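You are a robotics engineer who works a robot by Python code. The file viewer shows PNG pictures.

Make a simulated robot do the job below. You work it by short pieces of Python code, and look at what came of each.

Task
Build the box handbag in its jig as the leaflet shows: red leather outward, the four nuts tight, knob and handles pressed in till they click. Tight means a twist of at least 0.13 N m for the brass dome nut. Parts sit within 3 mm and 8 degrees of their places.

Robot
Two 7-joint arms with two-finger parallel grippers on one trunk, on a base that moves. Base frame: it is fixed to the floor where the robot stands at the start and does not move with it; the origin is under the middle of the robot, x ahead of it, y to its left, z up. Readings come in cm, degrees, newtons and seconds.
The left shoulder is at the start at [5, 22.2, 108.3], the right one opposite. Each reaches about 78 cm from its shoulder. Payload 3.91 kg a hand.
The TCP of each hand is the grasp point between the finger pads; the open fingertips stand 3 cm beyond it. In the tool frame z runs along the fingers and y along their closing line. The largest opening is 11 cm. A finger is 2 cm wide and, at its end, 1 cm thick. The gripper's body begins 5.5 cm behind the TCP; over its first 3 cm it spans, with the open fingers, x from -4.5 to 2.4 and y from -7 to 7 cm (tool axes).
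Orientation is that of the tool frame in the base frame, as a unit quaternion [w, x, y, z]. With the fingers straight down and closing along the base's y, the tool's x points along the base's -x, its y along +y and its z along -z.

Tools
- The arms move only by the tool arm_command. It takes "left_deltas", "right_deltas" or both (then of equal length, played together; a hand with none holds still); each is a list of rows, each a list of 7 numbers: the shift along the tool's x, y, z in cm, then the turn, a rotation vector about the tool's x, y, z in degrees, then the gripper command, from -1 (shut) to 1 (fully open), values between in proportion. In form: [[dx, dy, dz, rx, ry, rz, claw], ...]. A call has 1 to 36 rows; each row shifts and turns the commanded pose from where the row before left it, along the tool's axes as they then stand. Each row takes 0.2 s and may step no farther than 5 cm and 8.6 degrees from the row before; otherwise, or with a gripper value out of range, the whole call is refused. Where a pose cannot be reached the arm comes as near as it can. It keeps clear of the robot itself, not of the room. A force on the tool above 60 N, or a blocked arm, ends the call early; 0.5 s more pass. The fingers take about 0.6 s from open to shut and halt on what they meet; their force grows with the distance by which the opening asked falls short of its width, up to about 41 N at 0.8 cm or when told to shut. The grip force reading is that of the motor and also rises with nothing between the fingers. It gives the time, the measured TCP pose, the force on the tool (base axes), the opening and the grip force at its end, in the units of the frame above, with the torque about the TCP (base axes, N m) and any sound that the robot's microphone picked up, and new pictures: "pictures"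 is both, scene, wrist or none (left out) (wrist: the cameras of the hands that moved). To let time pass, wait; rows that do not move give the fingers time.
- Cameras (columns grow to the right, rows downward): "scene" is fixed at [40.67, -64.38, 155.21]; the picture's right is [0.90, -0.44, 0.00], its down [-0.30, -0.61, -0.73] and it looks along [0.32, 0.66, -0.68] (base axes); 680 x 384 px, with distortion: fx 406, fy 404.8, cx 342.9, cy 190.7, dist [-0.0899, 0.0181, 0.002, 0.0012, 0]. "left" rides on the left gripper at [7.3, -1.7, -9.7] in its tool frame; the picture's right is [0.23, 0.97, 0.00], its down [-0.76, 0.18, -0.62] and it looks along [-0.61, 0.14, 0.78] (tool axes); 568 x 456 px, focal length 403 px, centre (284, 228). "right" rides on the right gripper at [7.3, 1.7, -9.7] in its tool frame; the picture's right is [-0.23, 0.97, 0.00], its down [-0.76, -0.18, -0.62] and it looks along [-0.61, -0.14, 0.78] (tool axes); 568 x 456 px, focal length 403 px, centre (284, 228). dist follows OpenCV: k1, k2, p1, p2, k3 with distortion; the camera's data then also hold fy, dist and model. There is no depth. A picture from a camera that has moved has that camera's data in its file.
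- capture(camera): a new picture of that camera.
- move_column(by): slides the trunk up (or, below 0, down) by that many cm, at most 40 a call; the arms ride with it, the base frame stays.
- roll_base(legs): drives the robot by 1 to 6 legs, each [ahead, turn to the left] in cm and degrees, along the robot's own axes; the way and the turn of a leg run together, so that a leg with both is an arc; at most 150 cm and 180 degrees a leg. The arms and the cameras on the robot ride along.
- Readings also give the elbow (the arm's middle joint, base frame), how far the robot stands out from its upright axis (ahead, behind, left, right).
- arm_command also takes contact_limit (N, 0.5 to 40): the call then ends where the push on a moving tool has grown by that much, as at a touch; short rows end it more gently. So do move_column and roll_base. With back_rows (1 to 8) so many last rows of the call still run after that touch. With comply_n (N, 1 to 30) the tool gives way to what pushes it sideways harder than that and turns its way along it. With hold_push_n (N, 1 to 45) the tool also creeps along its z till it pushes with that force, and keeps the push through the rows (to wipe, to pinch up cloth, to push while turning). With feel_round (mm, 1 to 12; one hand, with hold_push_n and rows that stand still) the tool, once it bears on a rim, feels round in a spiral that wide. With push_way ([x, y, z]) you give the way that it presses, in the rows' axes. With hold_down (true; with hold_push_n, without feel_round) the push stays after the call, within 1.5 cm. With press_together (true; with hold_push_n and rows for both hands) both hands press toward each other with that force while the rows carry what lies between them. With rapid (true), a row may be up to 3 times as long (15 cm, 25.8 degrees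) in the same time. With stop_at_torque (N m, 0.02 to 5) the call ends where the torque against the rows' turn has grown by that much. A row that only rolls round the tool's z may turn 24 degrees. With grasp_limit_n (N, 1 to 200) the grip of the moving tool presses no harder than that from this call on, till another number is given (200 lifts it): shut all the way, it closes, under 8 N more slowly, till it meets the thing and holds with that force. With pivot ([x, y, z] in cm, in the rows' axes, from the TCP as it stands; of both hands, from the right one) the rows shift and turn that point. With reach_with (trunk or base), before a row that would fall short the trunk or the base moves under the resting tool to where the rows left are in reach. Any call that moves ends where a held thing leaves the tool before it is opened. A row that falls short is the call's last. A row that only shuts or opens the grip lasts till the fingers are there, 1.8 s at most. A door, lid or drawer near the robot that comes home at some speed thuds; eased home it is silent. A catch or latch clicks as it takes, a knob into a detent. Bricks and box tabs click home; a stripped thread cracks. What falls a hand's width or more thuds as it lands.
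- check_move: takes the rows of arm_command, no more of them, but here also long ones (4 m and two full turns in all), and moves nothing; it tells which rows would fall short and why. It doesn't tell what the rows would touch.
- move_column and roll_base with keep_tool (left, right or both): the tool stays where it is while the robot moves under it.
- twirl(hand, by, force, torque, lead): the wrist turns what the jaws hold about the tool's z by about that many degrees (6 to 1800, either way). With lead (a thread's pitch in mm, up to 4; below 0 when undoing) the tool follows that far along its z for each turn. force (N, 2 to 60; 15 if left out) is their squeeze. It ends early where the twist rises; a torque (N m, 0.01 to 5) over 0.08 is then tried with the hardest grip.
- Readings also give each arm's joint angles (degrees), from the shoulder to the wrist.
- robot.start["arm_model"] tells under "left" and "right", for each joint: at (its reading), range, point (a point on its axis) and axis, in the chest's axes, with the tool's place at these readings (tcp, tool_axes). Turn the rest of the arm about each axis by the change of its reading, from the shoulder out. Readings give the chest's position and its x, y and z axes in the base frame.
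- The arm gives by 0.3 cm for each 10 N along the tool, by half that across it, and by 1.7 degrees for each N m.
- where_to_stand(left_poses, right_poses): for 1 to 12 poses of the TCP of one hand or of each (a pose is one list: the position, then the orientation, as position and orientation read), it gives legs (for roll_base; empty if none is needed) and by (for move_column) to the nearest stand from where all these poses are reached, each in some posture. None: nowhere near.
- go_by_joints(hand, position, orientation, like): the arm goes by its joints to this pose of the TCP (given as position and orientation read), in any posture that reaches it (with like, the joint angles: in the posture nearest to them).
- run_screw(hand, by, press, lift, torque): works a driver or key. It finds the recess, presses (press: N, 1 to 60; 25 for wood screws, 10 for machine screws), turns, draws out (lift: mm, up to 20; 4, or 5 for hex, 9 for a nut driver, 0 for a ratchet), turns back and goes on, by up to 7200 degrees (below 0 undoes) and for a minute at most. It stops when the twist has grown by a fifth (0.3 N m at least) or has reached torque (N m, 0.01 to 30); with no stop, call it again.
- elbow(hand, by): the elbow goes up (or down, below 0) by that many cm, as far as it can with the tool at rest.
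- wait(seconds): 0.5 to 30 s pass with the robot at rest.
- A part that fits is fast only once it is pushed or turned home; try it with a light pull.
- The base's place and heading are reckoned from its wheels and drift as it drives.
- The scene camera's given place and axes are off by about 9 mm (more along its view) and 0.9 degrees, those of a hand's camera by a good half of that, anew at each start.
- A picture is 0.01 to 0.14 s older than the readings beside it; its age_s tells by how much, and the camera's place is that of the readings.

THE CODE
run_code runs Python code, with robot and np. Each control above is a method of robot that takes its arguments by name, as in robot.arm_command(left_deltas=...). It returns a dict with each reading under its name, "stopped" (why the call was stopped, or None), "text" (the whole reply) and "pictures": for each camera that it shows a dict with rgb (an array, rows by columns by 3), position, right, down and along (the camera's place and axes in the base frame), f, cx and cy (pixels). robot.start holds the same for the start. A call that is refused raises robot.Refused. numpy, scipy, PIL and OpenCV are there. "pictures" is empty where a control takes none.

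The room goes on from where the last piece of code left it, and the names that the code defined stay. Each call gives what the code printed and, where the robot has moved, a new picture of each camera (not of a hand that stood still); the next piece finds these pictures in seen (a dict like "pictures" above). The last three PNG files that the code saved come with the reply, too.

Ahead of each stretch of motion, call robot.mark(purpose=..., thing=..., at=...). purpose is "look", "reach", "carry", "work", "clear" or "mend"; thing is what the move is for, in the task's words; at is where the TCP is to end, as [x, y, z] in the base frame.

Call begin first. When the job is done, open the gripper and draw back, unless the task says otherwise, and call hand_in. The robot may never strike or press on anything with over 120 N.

Request:
begin()

```text
The code runs in /workdir/runs/start0.
time: 0.0
left_position: [36.63, 16.94, 111.9]
left_orientation: [0.001, -0.001, 1.0, 0.0]
left_ft_force: [-0.1, 0.1, 0.2]
left_moment: [-0.01, -0.01, -0.02]
left_grip_width: 11.0
left_grip_force: 0.1
left_joint angles: [112.4, 41.9, -73.2, 104.2, -63.8, 115.2, -109.2]
left_elbow: [26.43, 40.97, 117.93]
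right_position: [31.99, -12.06, 110.78]
right_orientation: [-0.001, 0.0, 1.0, 0.001]
right_ft_force: [-0.5, 0.5, 0.2]
right_moment: [-0.05, -0.02, -0.01]
right_grip_width: 11.0
right_grip_force: 0.0
right_joint angles: [107.3, 34.6, -64.7, 112.2, -60.9, 115.2, -92.4]
right_elbow: [29.05, -37.62, 116.69]
trunk travel left (down, up): [-32.5, 15.7]
robot x, y, heading: [0.03, 0.05, 0.2]
stands out: [41.1, 29.3, 47.4, 44.4]
chest position: [0.04, 0.09, 108.26]
chest axes: [[1.0, 0.0, 0.0], [0.0, 1.0, 0.0], [0.0, 0.0, 1.0]]
at 0 s; pictures: scene, right, left
```

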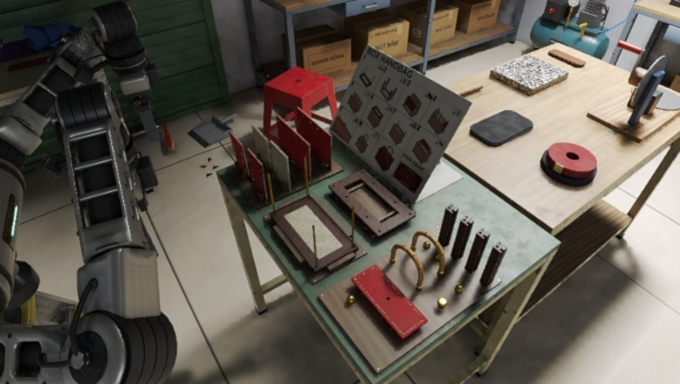

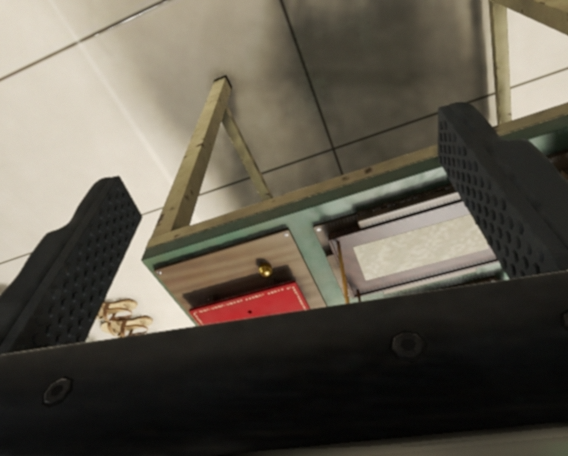

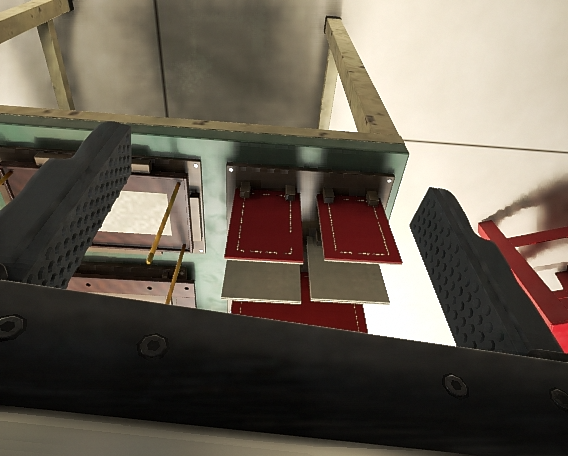

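```python
from PIL import Image
import cv2, os
print(robot.start.keys())
print({k:(v if k!='rgb' else v.shape) for k,v in robot.start['pictures']['scene'].items()})
print({k:(v if k!='rgb' else v.shape) for k,v in robot.start['pictures']['left'].items()})
print({k:(v if k!='rgb' else v.shape) for k,v in robot.start['pictures']['right'].items()})
print(robot.start['arm_model'])
def crop(img,x0,y0,x1,y1,s,name):
    im=Image.fromarray(img[y0:y1,x0:x1]).resize((int((x1-x0)*s),int((y1-y0)*s)),Image.BICUBIC); im.save(name)
imgs=[robot.capture(camera='scene')['pictures']['scene']['rgb'].astype(float) for i in range(8)]
S0=np.mean(imgs,0).astype(np.uint8)
crop(S0,320,35,480,215,6,'a.png')
crop(S0,210,90,430,300,5,'b.png')
crop(S0,300,190,530,384,5,'c.png')
print(os.getcwd(), os.listdir('.'))
```

```text
dict_keys(['stopped', 'text', 'time', 'left_position', 'left_orientation', 'left_ft_force', 'left_moment', 'left_grip_width', 'left_grip_force', 'left_joint angles', 'left_elbow', 'right_position', 'right_orientation', 'right_ft_force', 'right_moment', 'right_grip_width', 'right_grip_force', 'right_joint angles', 'right_elbow', 'trunk travel left (down, up)', 'robot x, y, heading', 'stands out', 'chest position', 'chest axes', 'pictures', 'arm_model'])
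{'position': array([ 40.67, -64.38, 155.21]), 'right': array([ 0.8988, -0.4383,  0.    ]), 'down': array([-0.2984, -0.6119, -0.7325]), 'along': array([ 0.321 ,  0.6584, -0.6808]), 'f': 406.0, 'cx': 342.9, 'cy': 190.7, 'fy': 404.8, 'dist': array([-0.0899,  0.0181,  0.002 ,  0.0012,  0.    ]), 'model': 'radial', 'age_s': 0.059, 'rgb': (384, 680, 3)}
{'position': array([ 29.23,  15.48, 121.54]), 'right': array([-2.284e-01,  9.735e-01,  7.000e-04]), 'down': array([0.7604, 0.1779, 0.6246]), 'along': array([ 0.608 ,  0.1432, -0.7809]), 'f': 402.8, 'cx': 284.0, 'cy': 228.0, 'age_s': 0.053, 'rgb': (456, 568, 3)}
{'position': array([ 24.47, -10.39, 120.52]), 'right': array([0.227 , 0.9739, 0.0012]), 'down': array([ 0.7625, -0.1785,  0.6218]), 'along': array([ 0.6059, -0.1402, -0.7831]), 'f': 402.8, 'cx': 284.0, 'cy': 228.0, 'age_s': 0.027, 'rgb': (456, 568, 3)}
{'left': {'at': [112.44, 41.95, -73.24, 104.18, -63.78, 115.16, -109.2], 'range': [[-66.0, 170.0], [-23.0, 147.0], [-147.0, 147.0], [2.0, 144.0], [-164.0, 164.0], [-115.0, 115.0], [-172.0, 172.0]], 'point': [[5.0, 15.78, 0.0], [5.0, 22.22, 0.0], [11.14, 28.19, 2.54], [26.42, 40.69, 9.47], [30.74, 33.77, 14.2], [36.58, 17.04, 22.54], [36.59, 17.04, 17.04]], 'axis': [[0.0, -1.0, 0.0], [-0.3818, 0.0, 0.9243], [-0.6874, -0.6685, -0.2839], [0.5438, -0.2145, -0.8114], [-0.2984, 0.8542, -0.4258], [0.9439, 0.3301, 0.0007], [-0.0009, 0.0004, 1.0]], 'slides': [False, False, False, False, False, False, False], 'tcp': [36.6, 17.03, 3.54], 'tool_axes': [[-1.0, -0.0014, -0.0009], [-0.0014, 1.0, -0.0004], [0.0009, -0.0004, -1.0]]}, 'right': {'at': [107.32, 34.57, -64.69, 112.24, -60.88, 115.16, -92.39], 'range': [[-66.0, 170.0], [-23.0, 147.0], [-147.0, 147.0], [2.0, 144.0], [-164.0, 164.0], [-115.0, 115.0], [-172.0, 172.0]], 'point': [[5.0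, -15.78, 0.0], [5.0, -22.22, 0.0], [12.02, -27.29, 2.19], [29.12, -37.62, 8.42], [31.2, -29.78, 13.22], [31.94, -12.08, 21.57], [31.94, -12.07, 16.07]], 'axis': [[0.0, -1.0, 0.0], [0.2978, 0.0, -0.9546], [0.786, -0.5675, 0.2452], [-0.5007, -0.3519, 0.7908], [0.0381, 0.9038, 0.4263], [-0.9991, 0.0415, 0.0012], [-0.0011, 0.0013, -1.0]], 'slides': [False, False, False, False, False, False, False], 'tcp': [31.92, -12.06, 2.57], 'tool_axes': [[-1.0, -0.0002, 0.0011], [-0.0002, 1.0, 0.0013], [-0.0011, 0.0013, -1.0]]}}
/workdir/runs/start0 ['now.json', '.link', '.new', 'a.png', '.mark', 'c.png', '.shown', 'printed.txt', 'pics', 'b.png']
at 0 s; pictures: a.png, b.png, c.png
```

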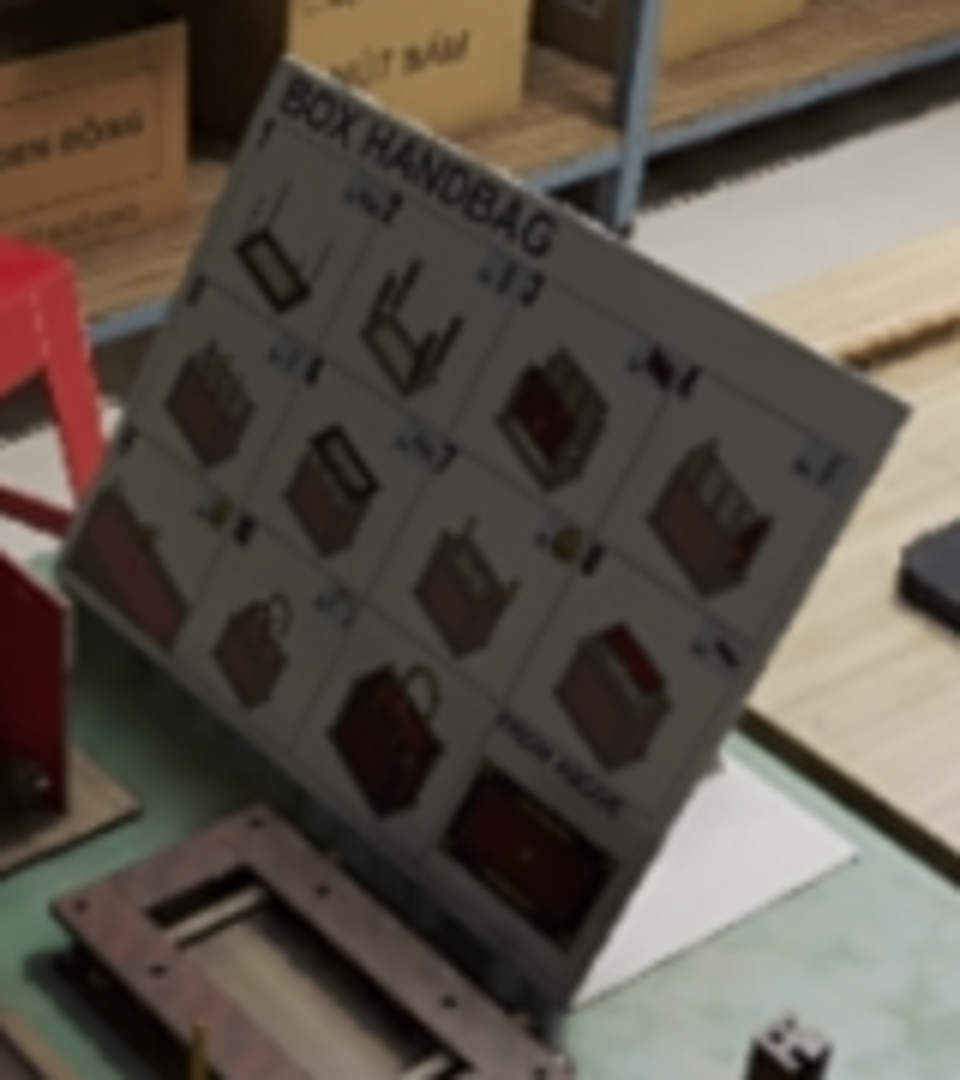

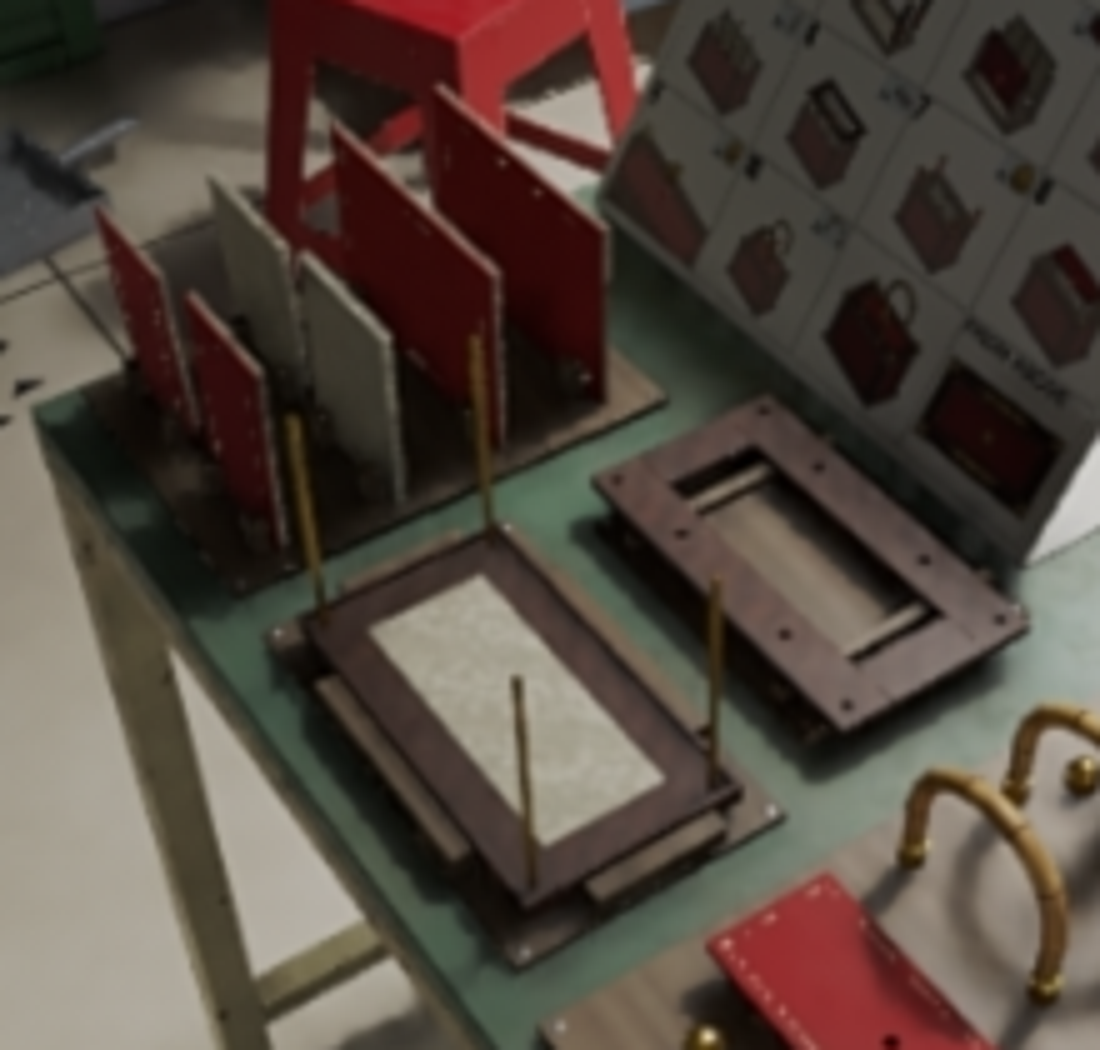

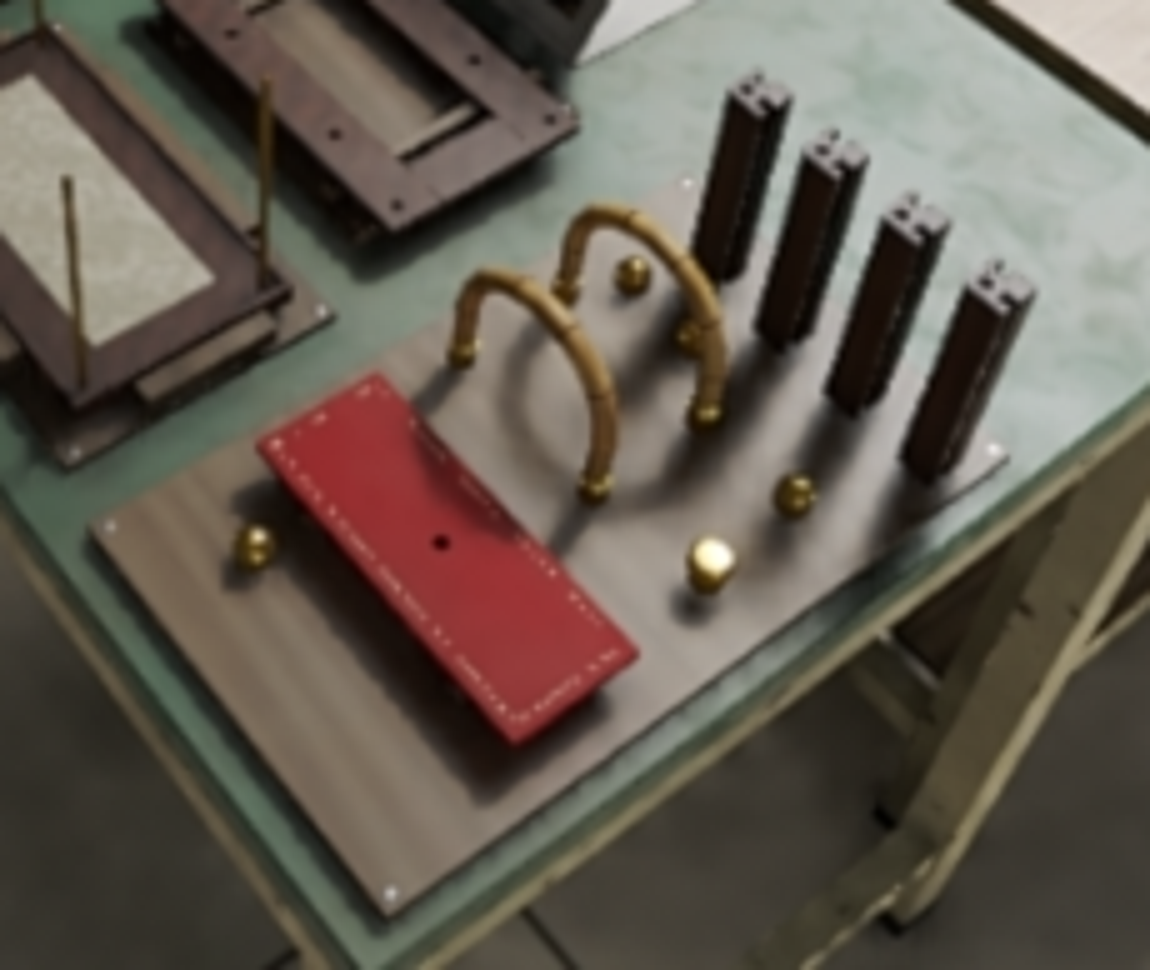

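```python
from scipy.spatial.transform import Rotation as Rot
from scipy.optimize import least_squares
def ray(c,u,v):
    if 'dist' in c:
        K=np.array([[c['f'],0,c['cx']],[0,c['fy'],c['cy']],[0,0,1]])
        p=cv2.undistortPoints(np.array([[[u,v]]],float),K,np.array(c['dist']))[0,0]
    else: p=[(u-c['cx'])/c['f'],(v-c['cy'])/c['f']]
    d=p[0]*np.array(c['right'])+p[1]*np.array(c['down'])+np.array(c['along'])
    return np.array(c['position']),d/np.linalg.norm(d)
def proj(c,P):
    P=np.atleast_2d(np.array(P,float))-np.array(c['position'])
    x=P@np.array(c['right']);y=P@np.array(c['down']);z=P@np.array(c['along'])
    x=x/z;y=y/z
    if 'dist' in c:
        k1,k2,p1,p2,k3=c['dist'];r2=x*x+y*y;f=1+k1*r2+k2*r2*r2+k3*r2**3
        x,y=x*f+2*p1*x*y+p2*(r2+2*x*x),y*f+p1*(r2+2*y*y)+2*p2*x*y
    return np.stack([c['cx']+c['f']*x,c['cy']+c.get('fy',c['f'])*y],1)
def onz(c,u,v,z):
    o,d=ray(c,u,v);return o+d*(z-o[2])/d[2]
def tri(*obs):
    A=np.zeros((3,3));b=np.zeros(3);rs=[]
    for c,u,v in obs:
        o,d=ray(c,u,v);M=np.eye(3)-np.outer(d,d);A+=M;b+=M@o;rs.append((o,M))
    P=np.linalg.solve(A,b)
    return P.round(2),[round(float(np.linalg.norm(M@(P-o))),2) for o,M in rs]
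np.set_printoptions(precision=3,suppress=True,linewidth=150)
SC=dict(robot.start['pictures']['scene']);L0=robot.start['pictures']['left'];R0=robot.start['pictures']['right']
def gcrop(img,x0,y0,x1,y1,s,name,step=20,gain=1.0,gamma=1.0):
    a=img[y0:y1,x0:x1].astype(float)
    a=np.clip(((a/255)**gamma)*gain*255,0,255).astype(np.uint8)
    im=cv2.resize(a,None,fx=s,fy=s,interpolation=cv2.INTER_CUBIC)
    im=np.ascontiguousarray(im)
    for x in range((x0+step-1)//step*step,x1,step):
        X=int((x-x0+0.5)*s);cv2.line(im,(X,0),(X,8),(0,255,255),1);cv2.putText(im,str(x),(X-12,20),0,0.4,(0,255,255),1)
        for y in range((y0+step-1)//step*step,y1,step):
            Y=int((y-y0+0.5)*s);cv2.circle(im,(X,Y),1,(0,255,255),-1)
    for y in range((y0+step-1)//step*step,y1,step):
        Y=int((y-y0+0.5)*s);cv2.line(im,(0,Y),(8,Y),(0,255,255),1);cv2.putText(im,str(y),(10,Y+4),0,0.4,(0,255,255),1)
    Image.fromarray(im).save(name)
def avg(cam,n=6):
    ps=[robot.capture(camera=cam)['pictures'][cam] for i in range(n)]
    c=dict(ps[-1]);c['rgb']=np.mean([p['rgb'].astype(float) for p in ps],0).round().astype(np.uint8);return c
L0=avg('left');R0=avg('right');SC['rgb']=S0
gcrop(L0['rgb'],0,120,420,350,3,'a.png',gamma=0.7)
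gcrop(R0['rgb'],130,170,520,340,3,'b.png',gamma=0.7)
gcrop(S0,200,90,530,384,4,'c.png',gamma=0.7)
```

```text
at 0 s; pictures: a.png, b.png, c.png
```

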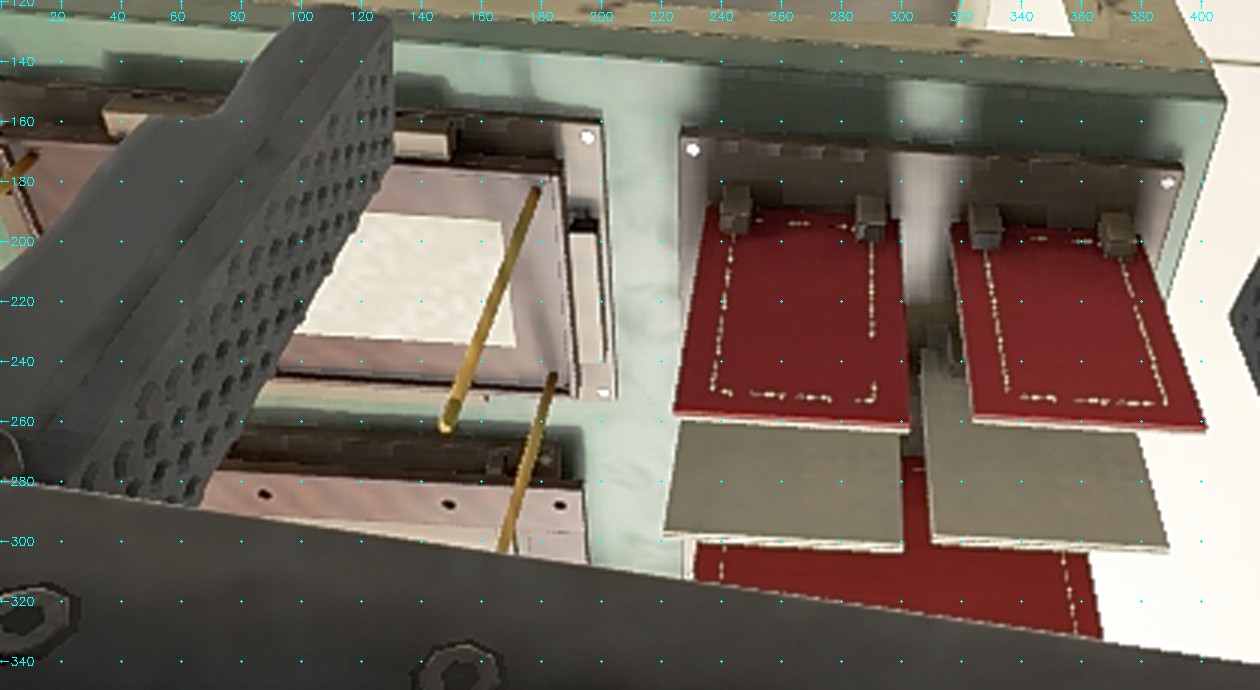

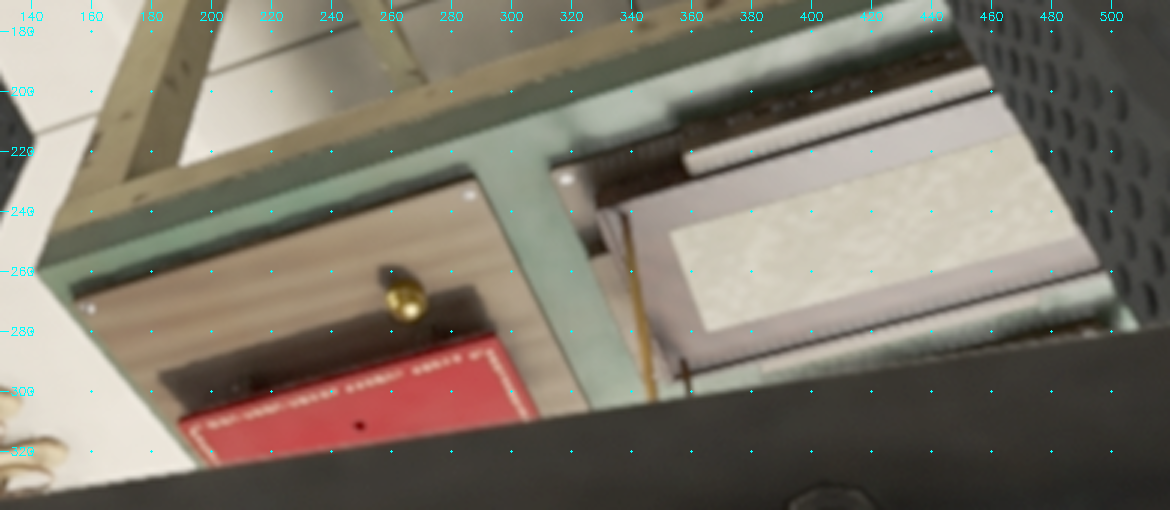

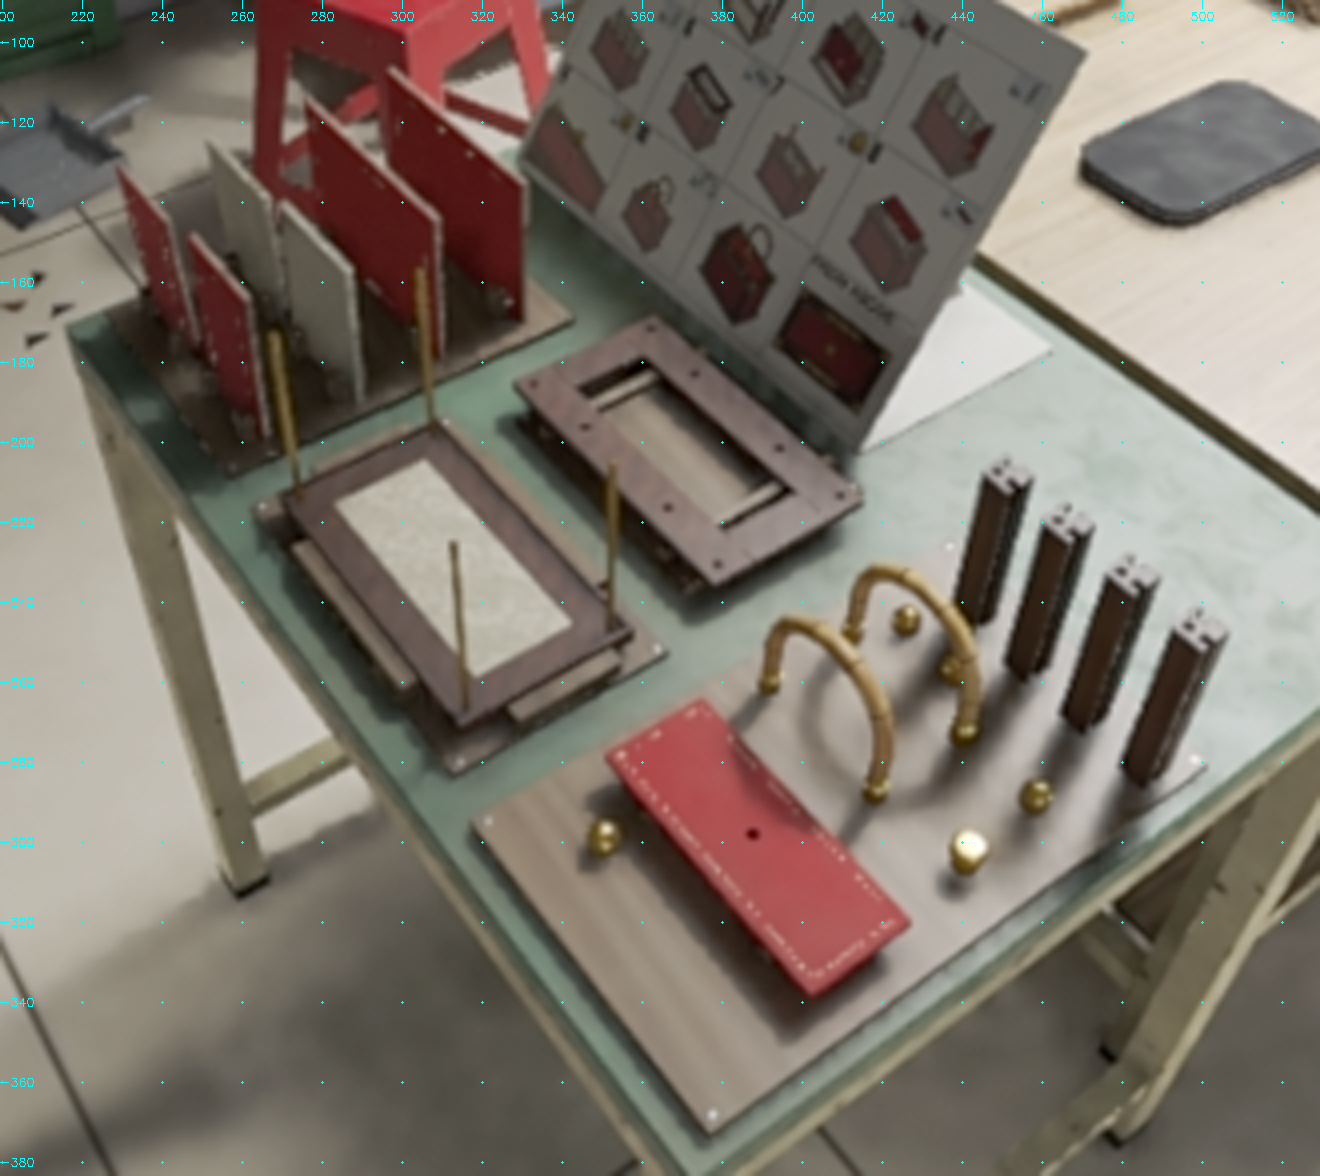

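```python
T={'jigNL':[(SC,265,217),(L0,195.3,164.7)],'jigFL':[(SC,310.5,195.3),(L0,200.5,250)],'jigNR':[(SC,314.3,280),(R0,318.5,229)],
'trayNL':[(SC,321.5,294.6),(R0,286,234)],'trayNR':[(SC,377.5,368),(R0,159.5,272)],'rackNR':[(SC,257.7,206.5),(L0,230.5,169)],
'rodNLtop':[(SC,268,172.5),(L0,148,262)],'nut':[(SC,350.3,298.8),(R0,264.6,269.5)],'lidhole':[(SC,387.6,297.7),(R0,249.4,311.3)],
'rodNLbot':[(SC,273.8,213),(L0,178.5,183)],'rodFLbot':[(SC,307.3,195.5),(L0,183.7,244.5)],'rodNRbot':[(SC,315.8,266),(R0,337.5,241)],
'p1a':[(SC,261,162),(L0,224.3,257)],'p1b':[(SC,247.8,148),(L0,302,262.5)],'p2a':[(SC,241,143),(L0,324,258.5)],'p2b':[(SC,229,131.5),(L0,401,262.5)],
'd1a':[(SC,287,157),(L0,221,298)],'d1b':[(SC,270.5,139.8),(L0,300,302)],'d2b':[(SC,252,125),(L0,388.5,302)],'tableNL':[(SC,216,171),(L0,407.5,153)],
'frameNL':[(SC,333,185.3),(L0,186,288)]}
for k,v in T.items(): print(k,tri(*v))
for k,(u,v,z) in {'post1':(451,208,89),'post4':(499,246,89),'knob':(441.5,302,78),'leafBR':(414,202,75),'leafBL':(329,130,75)}.items(): print(k,onz(SC,u,v,z))
```

```text
jigNL (array([54.89, 10.4 , 78.32]), [0.74, 0.74])
jigFL (array([68.52, 12.48, 78.64]), [0.58, 0.58])
jigNR (array([ 58.3 , -13.58,  78.14]), [0.17, 0.17])
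trayNL (array([ 58.12, -17.97,  78.28]), [0.1, 0.1])
trayNR (array([ 61.07, -37.67,  78.16]), [0.04, 0.04])
rackNR (array([54.26, 14.63, 78.71]), [0.76, 0.76])
rodNLtop (array([57.03,  8.88, 93.85]), [0.52, 0.52])
nut (array([ 63.02, -22.22,  79.25]), [0.09, 0.09])
lidhole (array([ 69.74, -26.27,  80.67]), [0.02, 0.02])
rodNLbot (array([56.93,  8.92, 80.13]), [0.59, 0.59])
rodFLbot (array([66.68, 10.44, 80.61]), [0.21, 0.21])
rodNRbot (array([ 59.68, -11.33,  79.74]), [0.09, 0.09])
p1a (array([57.07, 15.84, 91.73]), [0.29, 0.29])
p1b (array([55.9 , 23.51, 91.61]), [0.49, 0.49])
p2a (array([54.6 , 25.44, 92.18]), [0.3, 0.3])
p2b (array([53.26, 32.96, 91.96]), [0.56, 0.56])
d1a (array([64.12, 16.29, 90.75]), [0.45, 0.45])
d1b (array([62.55, 25.06, 91.02]), [0.39, 0.39])
d2b (array([60.16, 34.68, 90.97]), [0.52, 0.52])
tableNL (array([47.44, 34.6 , 78.63]), [0.74, 0.74])
frameNL (array([74.76, 11.35, 80.66]), [0.45, 0.45])
post1 [ 91.693 -16.514  89.   ]
post4 [ 94.    -30.242  89.   ]
knob [ 80.719 -31.098  78.   ]
leafBR [94.475  0.177 75.   ]
leafBL [87.76  43.225 75.   ]
at 0 s; pictures: none, as the robot has not moved
```

```python
def q_of(R):
    q=Rot.from_matrix(R).as_quat();return [float(q[3]),float(q[0]),float(q[1]),float(q[2])]
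def R_of(q): return Rot.from_quat([q[1],q[2],q[3],q[0]]).as_matrix()
RD=np.diag([-1.,1,-1])
def Rz(a): return Rot.from_euler('z',a,degrees=True).as_matrix()
def Ry(a): return Rot.from_euler('y',a,degrees=True).as_matrix()
def Rx(a): return Rot.from_euler('x',a,degrees=True).as_matrix()
def ori(yaw,tilt=0): # tilt>0: fingers lean forward (away from robot)
    return Rz(yaw)@Ry(-tilt)@RD
print(ori(0,30)[:,2])
for tilt in (0,30,45,60,90):
    ps=[[92,-16,88]+q_of(ori(8,tilt)),[94,-30,88]+q_of(ori(8,tilt)),[60,-11,105]+q_of(ori(8,tilt)),[57,9,105]+q_of(ori(8,tilt))]
    try:
        r=robot.where_to_stand(right_poses=ps);print(tilt,r['text'])
    except Exception as e: print(e)
    try:
        r=robot.where_to_stand(right_poses=ps[:2]);print(tilt,r['text'])
    except Exception as e: print(e)
gcrop(S0,0,0,300,384,3,'a.png',gamma=0.6)
```

```text
[ 0.5    0.    -0.866]
0 legs: [[0.0, -11.3], [38.24, 0.0], [0.0, 26.3]]
by: 0.0
0 legs: [[37.5, 0.0], [0.0, 15.0]]
by: 0.0
30 legs: [[0.0, -14.0], [30.92, 0.0], [0.0, 29.0]]
by: 0.0
30 legs: [[37.5, 0.0]]
by: 0.0
45 legs: [[0.0, -14.0], [30.92, 0.0], [0.0, 14.0]]
by: 0.0
45 legs: [[0.0, -14.0], [30.92, 0.0], [0.0, 14.0]]
by: 0.0
60 legs: [[0.0, -33.7], [27.04, 0.0], [0.0, 48.7]]
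by: 0.0
60 legs: [[30.0, 0.0]]
by: 0.0
90 legs: [[0.0, -33.7], [27.04, 0.0], [0.0, 48.7]]
by: -10.0
90 legs: [[30.0, 0.0]]
by: 0.0
at 0 s; pictures: scene, a.png
```

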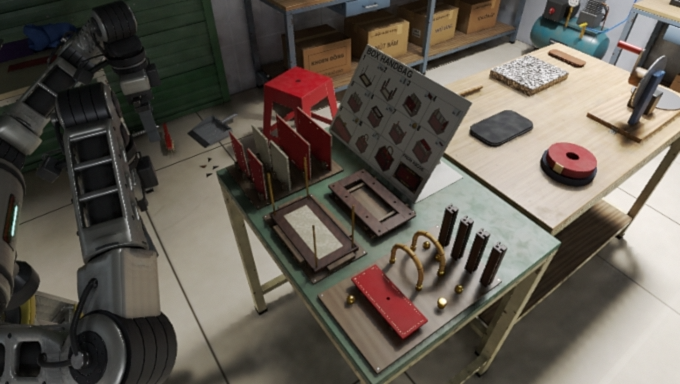

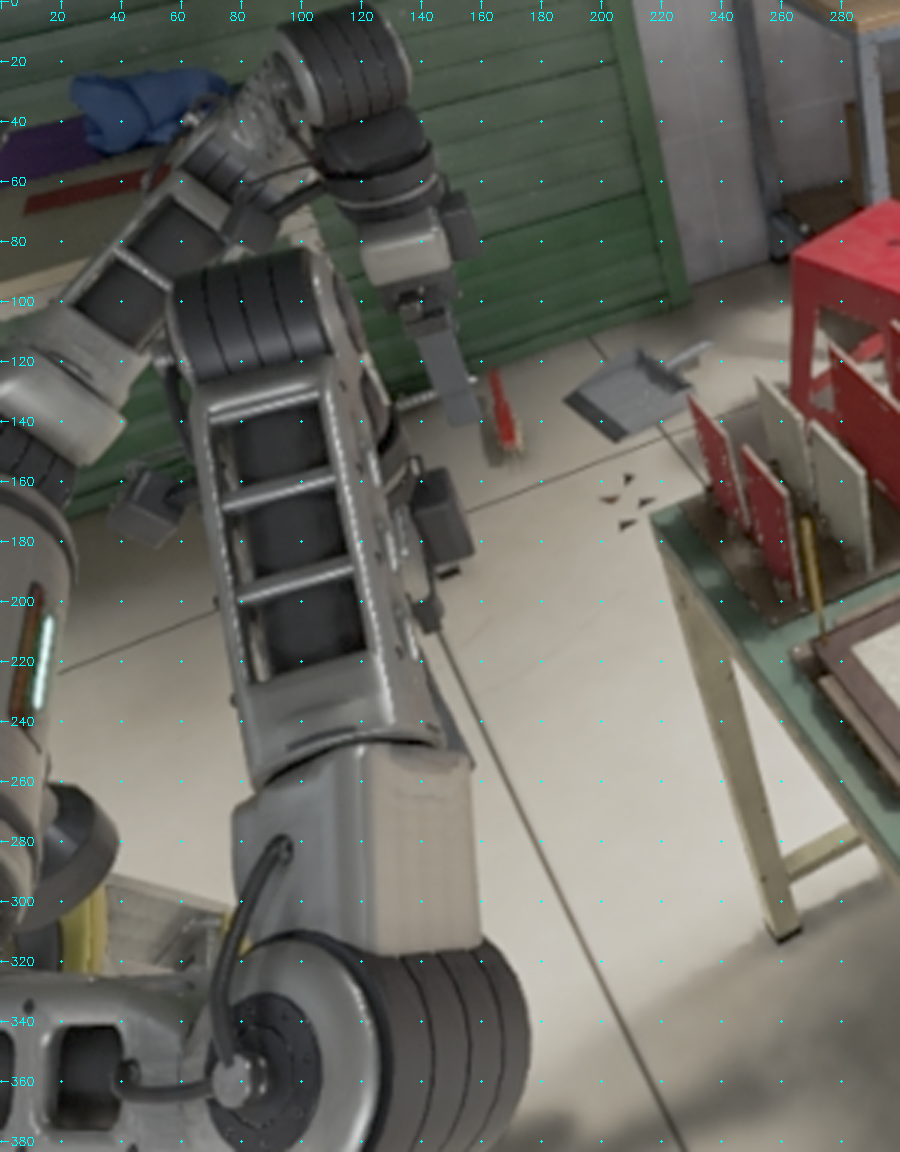

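```python
AM=robot.start['arm_model']
def fk(hand,q,pts=False):
    m=AM[hand];R=np.eye(3);t=np.zeros(3);P=[]
    for i in range(7):
        p=np.array(m['point'][i]);a=np.array(m['axis'][i]);a=a/np.linalg.norm(a)
        P.append(R@p+t)
        Ri=Rot.from_rotvec(a*np.radians(q[i]-m['at'][i])).as_matrix()
        t=R@(p-Ri@p)+t;R=R@Ri
    pos=R@np.array(m['tcp'])+t;Rt=R@np.array(m['tool_axes']).T
    return (pos,Rt,np.array(P)) if pts else (pos,Rt)
def ik(hand,p,R,q0=None,w=0.003):
    m=AM[hand];rg=np.array(m['range'],float)
    if q0 is None:q0=np.array(m['at'])
    q0=np.clip(q0,rg[:,0]+1,rg[:,1]-1)
    def f(q):
        a,b=fk(hand,q);return np.r_[a-p,Rot.from_matrix(b@R.T).as_rotvec()*30,w*(q-q0)]
    s=least_squares(f,q0,bounds=(rg[:,0],rg[:,1]));return s.x,np.linalg.norm(s.fun[:6])
for d in (33,36):
  for zc in (108,115,122):
    print('d',d,'zc',zc)
    for name,hand,p,yaw in [('post4','right',(25.5,-34,89),0),('post4up','right',(25.5,-34,100),0),('post1','right',(25.5,-20,89),0),('rodNR','right',(-5,-10,105),0),('rodNL','right',(-5,10,105),0),('rodFL','right',(5,10,105),0),('rodNRlow','right',(-5,-10,90),0),('panel','left',(-5,21,90),90),('panelup','left',(-5,21,104),90),('panel-','left',(-5,21,104),-90),('long','left',(19,26,90),-90),('jig','left',(0,-10,104),0)]:
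        q,e=ik(hand,np.array([p[0]+d,p[1],p[2]-zc]),ori(yaw))
        print('  ',name,q.round(0),round(e,2))
print(onz(SC,25,190,115),onz(SC,25,190,125),onz(SC,38,280,95),onz(SC,80,305,20))
```

```text
d 33 zc 108
   post4 [  89.   37.  -88.   50.  -92.   91. -167.] 0.01
   post4up [ 100.   34.  -87.   44.  -90.  102. -170.] 0.01
   post1 [  89.   25.  -88.   56.  -91.   91. -149.] 0.0
   rodNR [104.  34. -68. 125. -63. 107. -82.] 0.0
   rodNL [109.  -5. -75.  94. -70. 101. -76.] 0.0
   rodFL [106.  -5. -78.  75. -76. 104. -96.] 0.0
   rodNRlow [ 84.  37. -82. 135. -90.  96. -82.] 0.0
   panel [ 91.  66. -88. 142. -88.  91. -14.] 0.0
   panelup [118.  62. -84. 132. -59. 103. -15.] 0.0
   panel- [  92.   50.  -53.  137.  -60.  115. -172.] 4.37
   long [ 126.   31. -147.  117. -105.   46. -172.] 16.87
   jig [110.  -3. -81.  87. -70.  98. -87.] 0.0
d 33 zc 115
   post4 [  82.   36.  -89.   47.  -92.   83. -168.] 0.01
   post4up [  93.   36.  -87.   49.  -91.   95. -167.] 0.01
   post1 [  83.   24.  -90.   54.  -93.   83. -150.] 0.0
   rodNR [ 95.  36. -73. 132. -74. 102. -82.] 0.0
   rodNL [100.  -4. -81. 100. -78.  96. -74.] 0.0
   rodFL [ 99.  -4. -83.  81. -82.  98. -94.] 0.0
   rodNRlow [  76.   38.  -91.  134. -104.   91.  -84.] 0.0
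   panel [  77.   65.  -91.  140. -104.   86.  -14.] 0.0
   panelup [105.  64. -86. 139. -72.  97. -14.] 0.0
   panel- [  77.   50.  -52.  143.  -73.  115. -172.] 4.51
   long [ 116.   31. -147.  112. -111.   44. -172.] 14.98
   jig [102.  -3. -86.  92. -78.  93. -84.] 0.0
d 33 zc 122
   post4 [  75.   31.  -90.   39.  -92.   75. -172.] 0.01
   post4up [  86.   37.  -88.   49.  -92.   87. -167.] 0.01
   post1 [  76.   21.  -93.   47.  -94.   76. -153.] 0.01
   rodNR [ 86.  37. -81. 135. -88.  97. -82.] 0.0
   rodNL [ 91.  -4. -87. 103. -88.  92. -73.] 0.0
   rodFL [ 92.  -3. -88.  84. -89.  92. -93.] 0.0
   rodNRlow [  68.   37.  -98.  128. -117.   85.  -86.] 0.0
   panel [  63.   63.  -93.  134. -118.   80.  -15.] 0.0
   panelup [ 91.  66. -88. 142. -88.  91. -14.] 0.0
   panel- [  66.   47.  -59.  144.  -89.  115. -172.] 5.77
   long [ 105.   31. -147.  104. -117.   39. -172.] 13.45
   jig [ 93.  -3. -91.  94. -87.  89. -83.] 0.0
d 36 zc 108
   post4 [  90.   30.  -91.   37.  -90.   89. -172.] 0.88
   post4up [ 101.   29.  -89.   36.  -90.  100. -172.] 1.64
   post1 [  90.   17.  -90.   39.  -90.   90. -158.] 0.01
   rodNR [102.  34. -69. 120. -66. 108. -88.] 0.0
   rodNL [108.  -4. -76.  90. -72. 102. -82.] 0.0
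   rodFL [ 106.   -7.  -79.   68.  -78.  104. -103.] 0.0
   rodNRlow [ 85.  37. -82. 129. -90.  96. -88.] 0.0
   panel [ 91.  63. -88. 135. -88.  91. -18.] 0.0
   panelup [116.  59. -85. 126. -63. 103. -19.] 0.0
   panel- [  93.   48.  -56.  133.  -64.  115. -172.] 6.13
   long [ 124.   30. -147.  113. -106.   44. -172.] 18.04
   jig [109.  -4. -82.  81. -72.  99. -92.] 0.0
d 36 zc 115
   post4 [  83.   29.  -92.   36.  -90.   82. -172.] 1.16
   post4up [  94.   30.  -90.   37.  -90.   93. -172.] 0.98
   post1 [  83.   15.  -91.   36.  -91.   83. -159.] 0.01
   rodNR [ 94.  36. -74. 126. -76. 103. -88.] 0.0
   rodNL [100.  -3. -82.  95. -80.  97. -80.] 0.0
   rodFL [  99.   -5.  -84.   74.  -83.   98. -100.] 0.0
   rodNRlow [  77.   38.  -90.  128. -103.   90.  -90.] 0.0
   panel [  78.   62.  -91.  134. -102.   86.  -18.] 0.0
   panelup [104.  62. -86. 133. -74.  97. -18.] 0.0
   panel- [  79.   48.  -56.  139.  -76.  115. -172.] 6.22
   long [ 114.   30. -147.  107. -112.   41. -172.] 16.2
   jig [101.  -3. -86.  86. -79.  94. -90.] 0.0
d 36 zc 122
   post4 [  77.   27.  -93.   34.  -90.   73. -172.] 2.03
   post4up [  87.   30.  -91.   37.  -90.   86. -172.] 0.93
   post1 [  77.    9.  -92.   22.  -91.   76. -166.] 0.02
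   rodNR [ 86.  37. -81. 129. -89.  97. -88.] 0.0
   rodNL [ 91.  -3. -87.  98. -88.  92. -79.] 0.0
   rodFL [ 92.  -4. -88.  77. -89.  92. -99.] 0.0
   rodNRlow [  70.   37.  -97.  123. -114.   83.  -92.] 0.0
   panel [  65.   60.  -92.  128. -115.   80.  -19.] 0.0
   panelup [ 91.  63. -88. 135. -88.  91. -18.] 0.0
   panel- [ 138.   34. -147.  144.  -92.   49. -172.] 6.66
   long [ 104.   29. -147.  100. -117.   37. -172.] 14.71
   jig [ 93.  -3. -91.  89. -87.  89. -89.] 0.0
[ 15.551  -3.68  115.   ] [ 21.798 -18.776 125.   ] [ 7.929 -3.153 95.   ] [-16.097  52.611  20.   ]
at 0 s; pictures: none, as the robot has not moved
```

```python
robot.mark(purpose="reach",thing="work stand at the jig",at=[63.7,-12.3,118])
r=robot.move_column(by=7)
r=robot.roll_base(legs=[[15.5,-22],[15.5,30]])
print(r['text'])
ST=r
```

```text
time: 4.7
left_position: [63.83, 18.04, 118.9]
left_orientation: [0.0, -0.076, 0.997, 0.0]
left_ft_force: [-0.3, 0.2, -0.1]
left_moment: [0.0, 0.0, 0.02]
left_grip_width: 11.0
left_grip_force: 0.1
left_joint angles: [112.1, 41.9, -72.9, 104.3, -63.9, 115.3, -109.1]
left_elbow: [50.36, 40.09, 124.79]
right_position: [63.58, -11.51, 117.7]
right_orientation: [-0.002, -0.075, 0.997, 0.001]
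right_ft_force: [0.2, -0.1, -0.6]
right_moment: [-0.01, 0.01, 0.0]
right_grip_width: 11.0
right_grip_force: 0.1
right_joint angles: [107.1, 34.6, -64.7, 112.4, -61.1, 115.1, -92.4]
right_elbow: [65.0, -37.15, 123.56]
trunk travel left (down, up): [-39.6, 8.7]
robot x, y, heading: [29.92, -4.02, 8.7]
stands out: [41.1, 29.3, 47.5, 44.4]
chest position: [30.19, -4.37, 115.52]
chest axes: [[0.9888, 0.1495, -0.0002], [-0.1495, 0.9888, -0.0001], [0.0002, 0.0001, 1.0]]
at 5 s; pictures: scene, right, left
```

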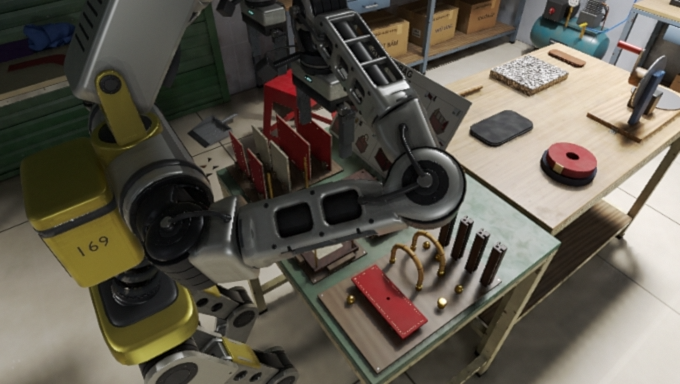

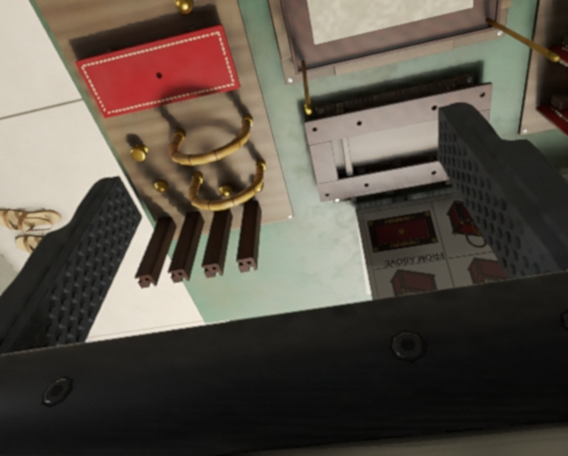

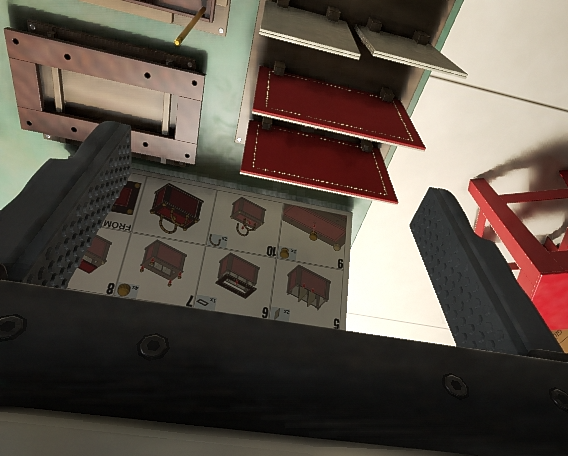

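```python
L1=avg('left',8);R1=avg('right',8)
def rcrop(img,x0,y0,x1,y1,s,name,gamma=1.0,gain=1.0):
    a=img[y0:y1,x0:x1].astype(float)
    a=np.clip(((a/255)**gamma)*gain*255,0,255).astype(np.uint8)
    im=cv2.resize(a,None,fx=s,fy=s,interpolation=cv2.INTER_CUBIC)[::-1,::-1]
    Image.fromarray(np.ascontiguousarray(im)).save(name)
rcrop(L1['rgb'],70,160,360,335,5,'a.png',0.8,1.6)
rcrop(R1['rgb'],70,10,330,300,4,'b.png',0.7,1.1)
rcrop(L1['rgb'],0,0,480,210,3,'c.png',0.7,1.1)
```

```text
at 5 s; pictures: a.png, b.png, c.png
```

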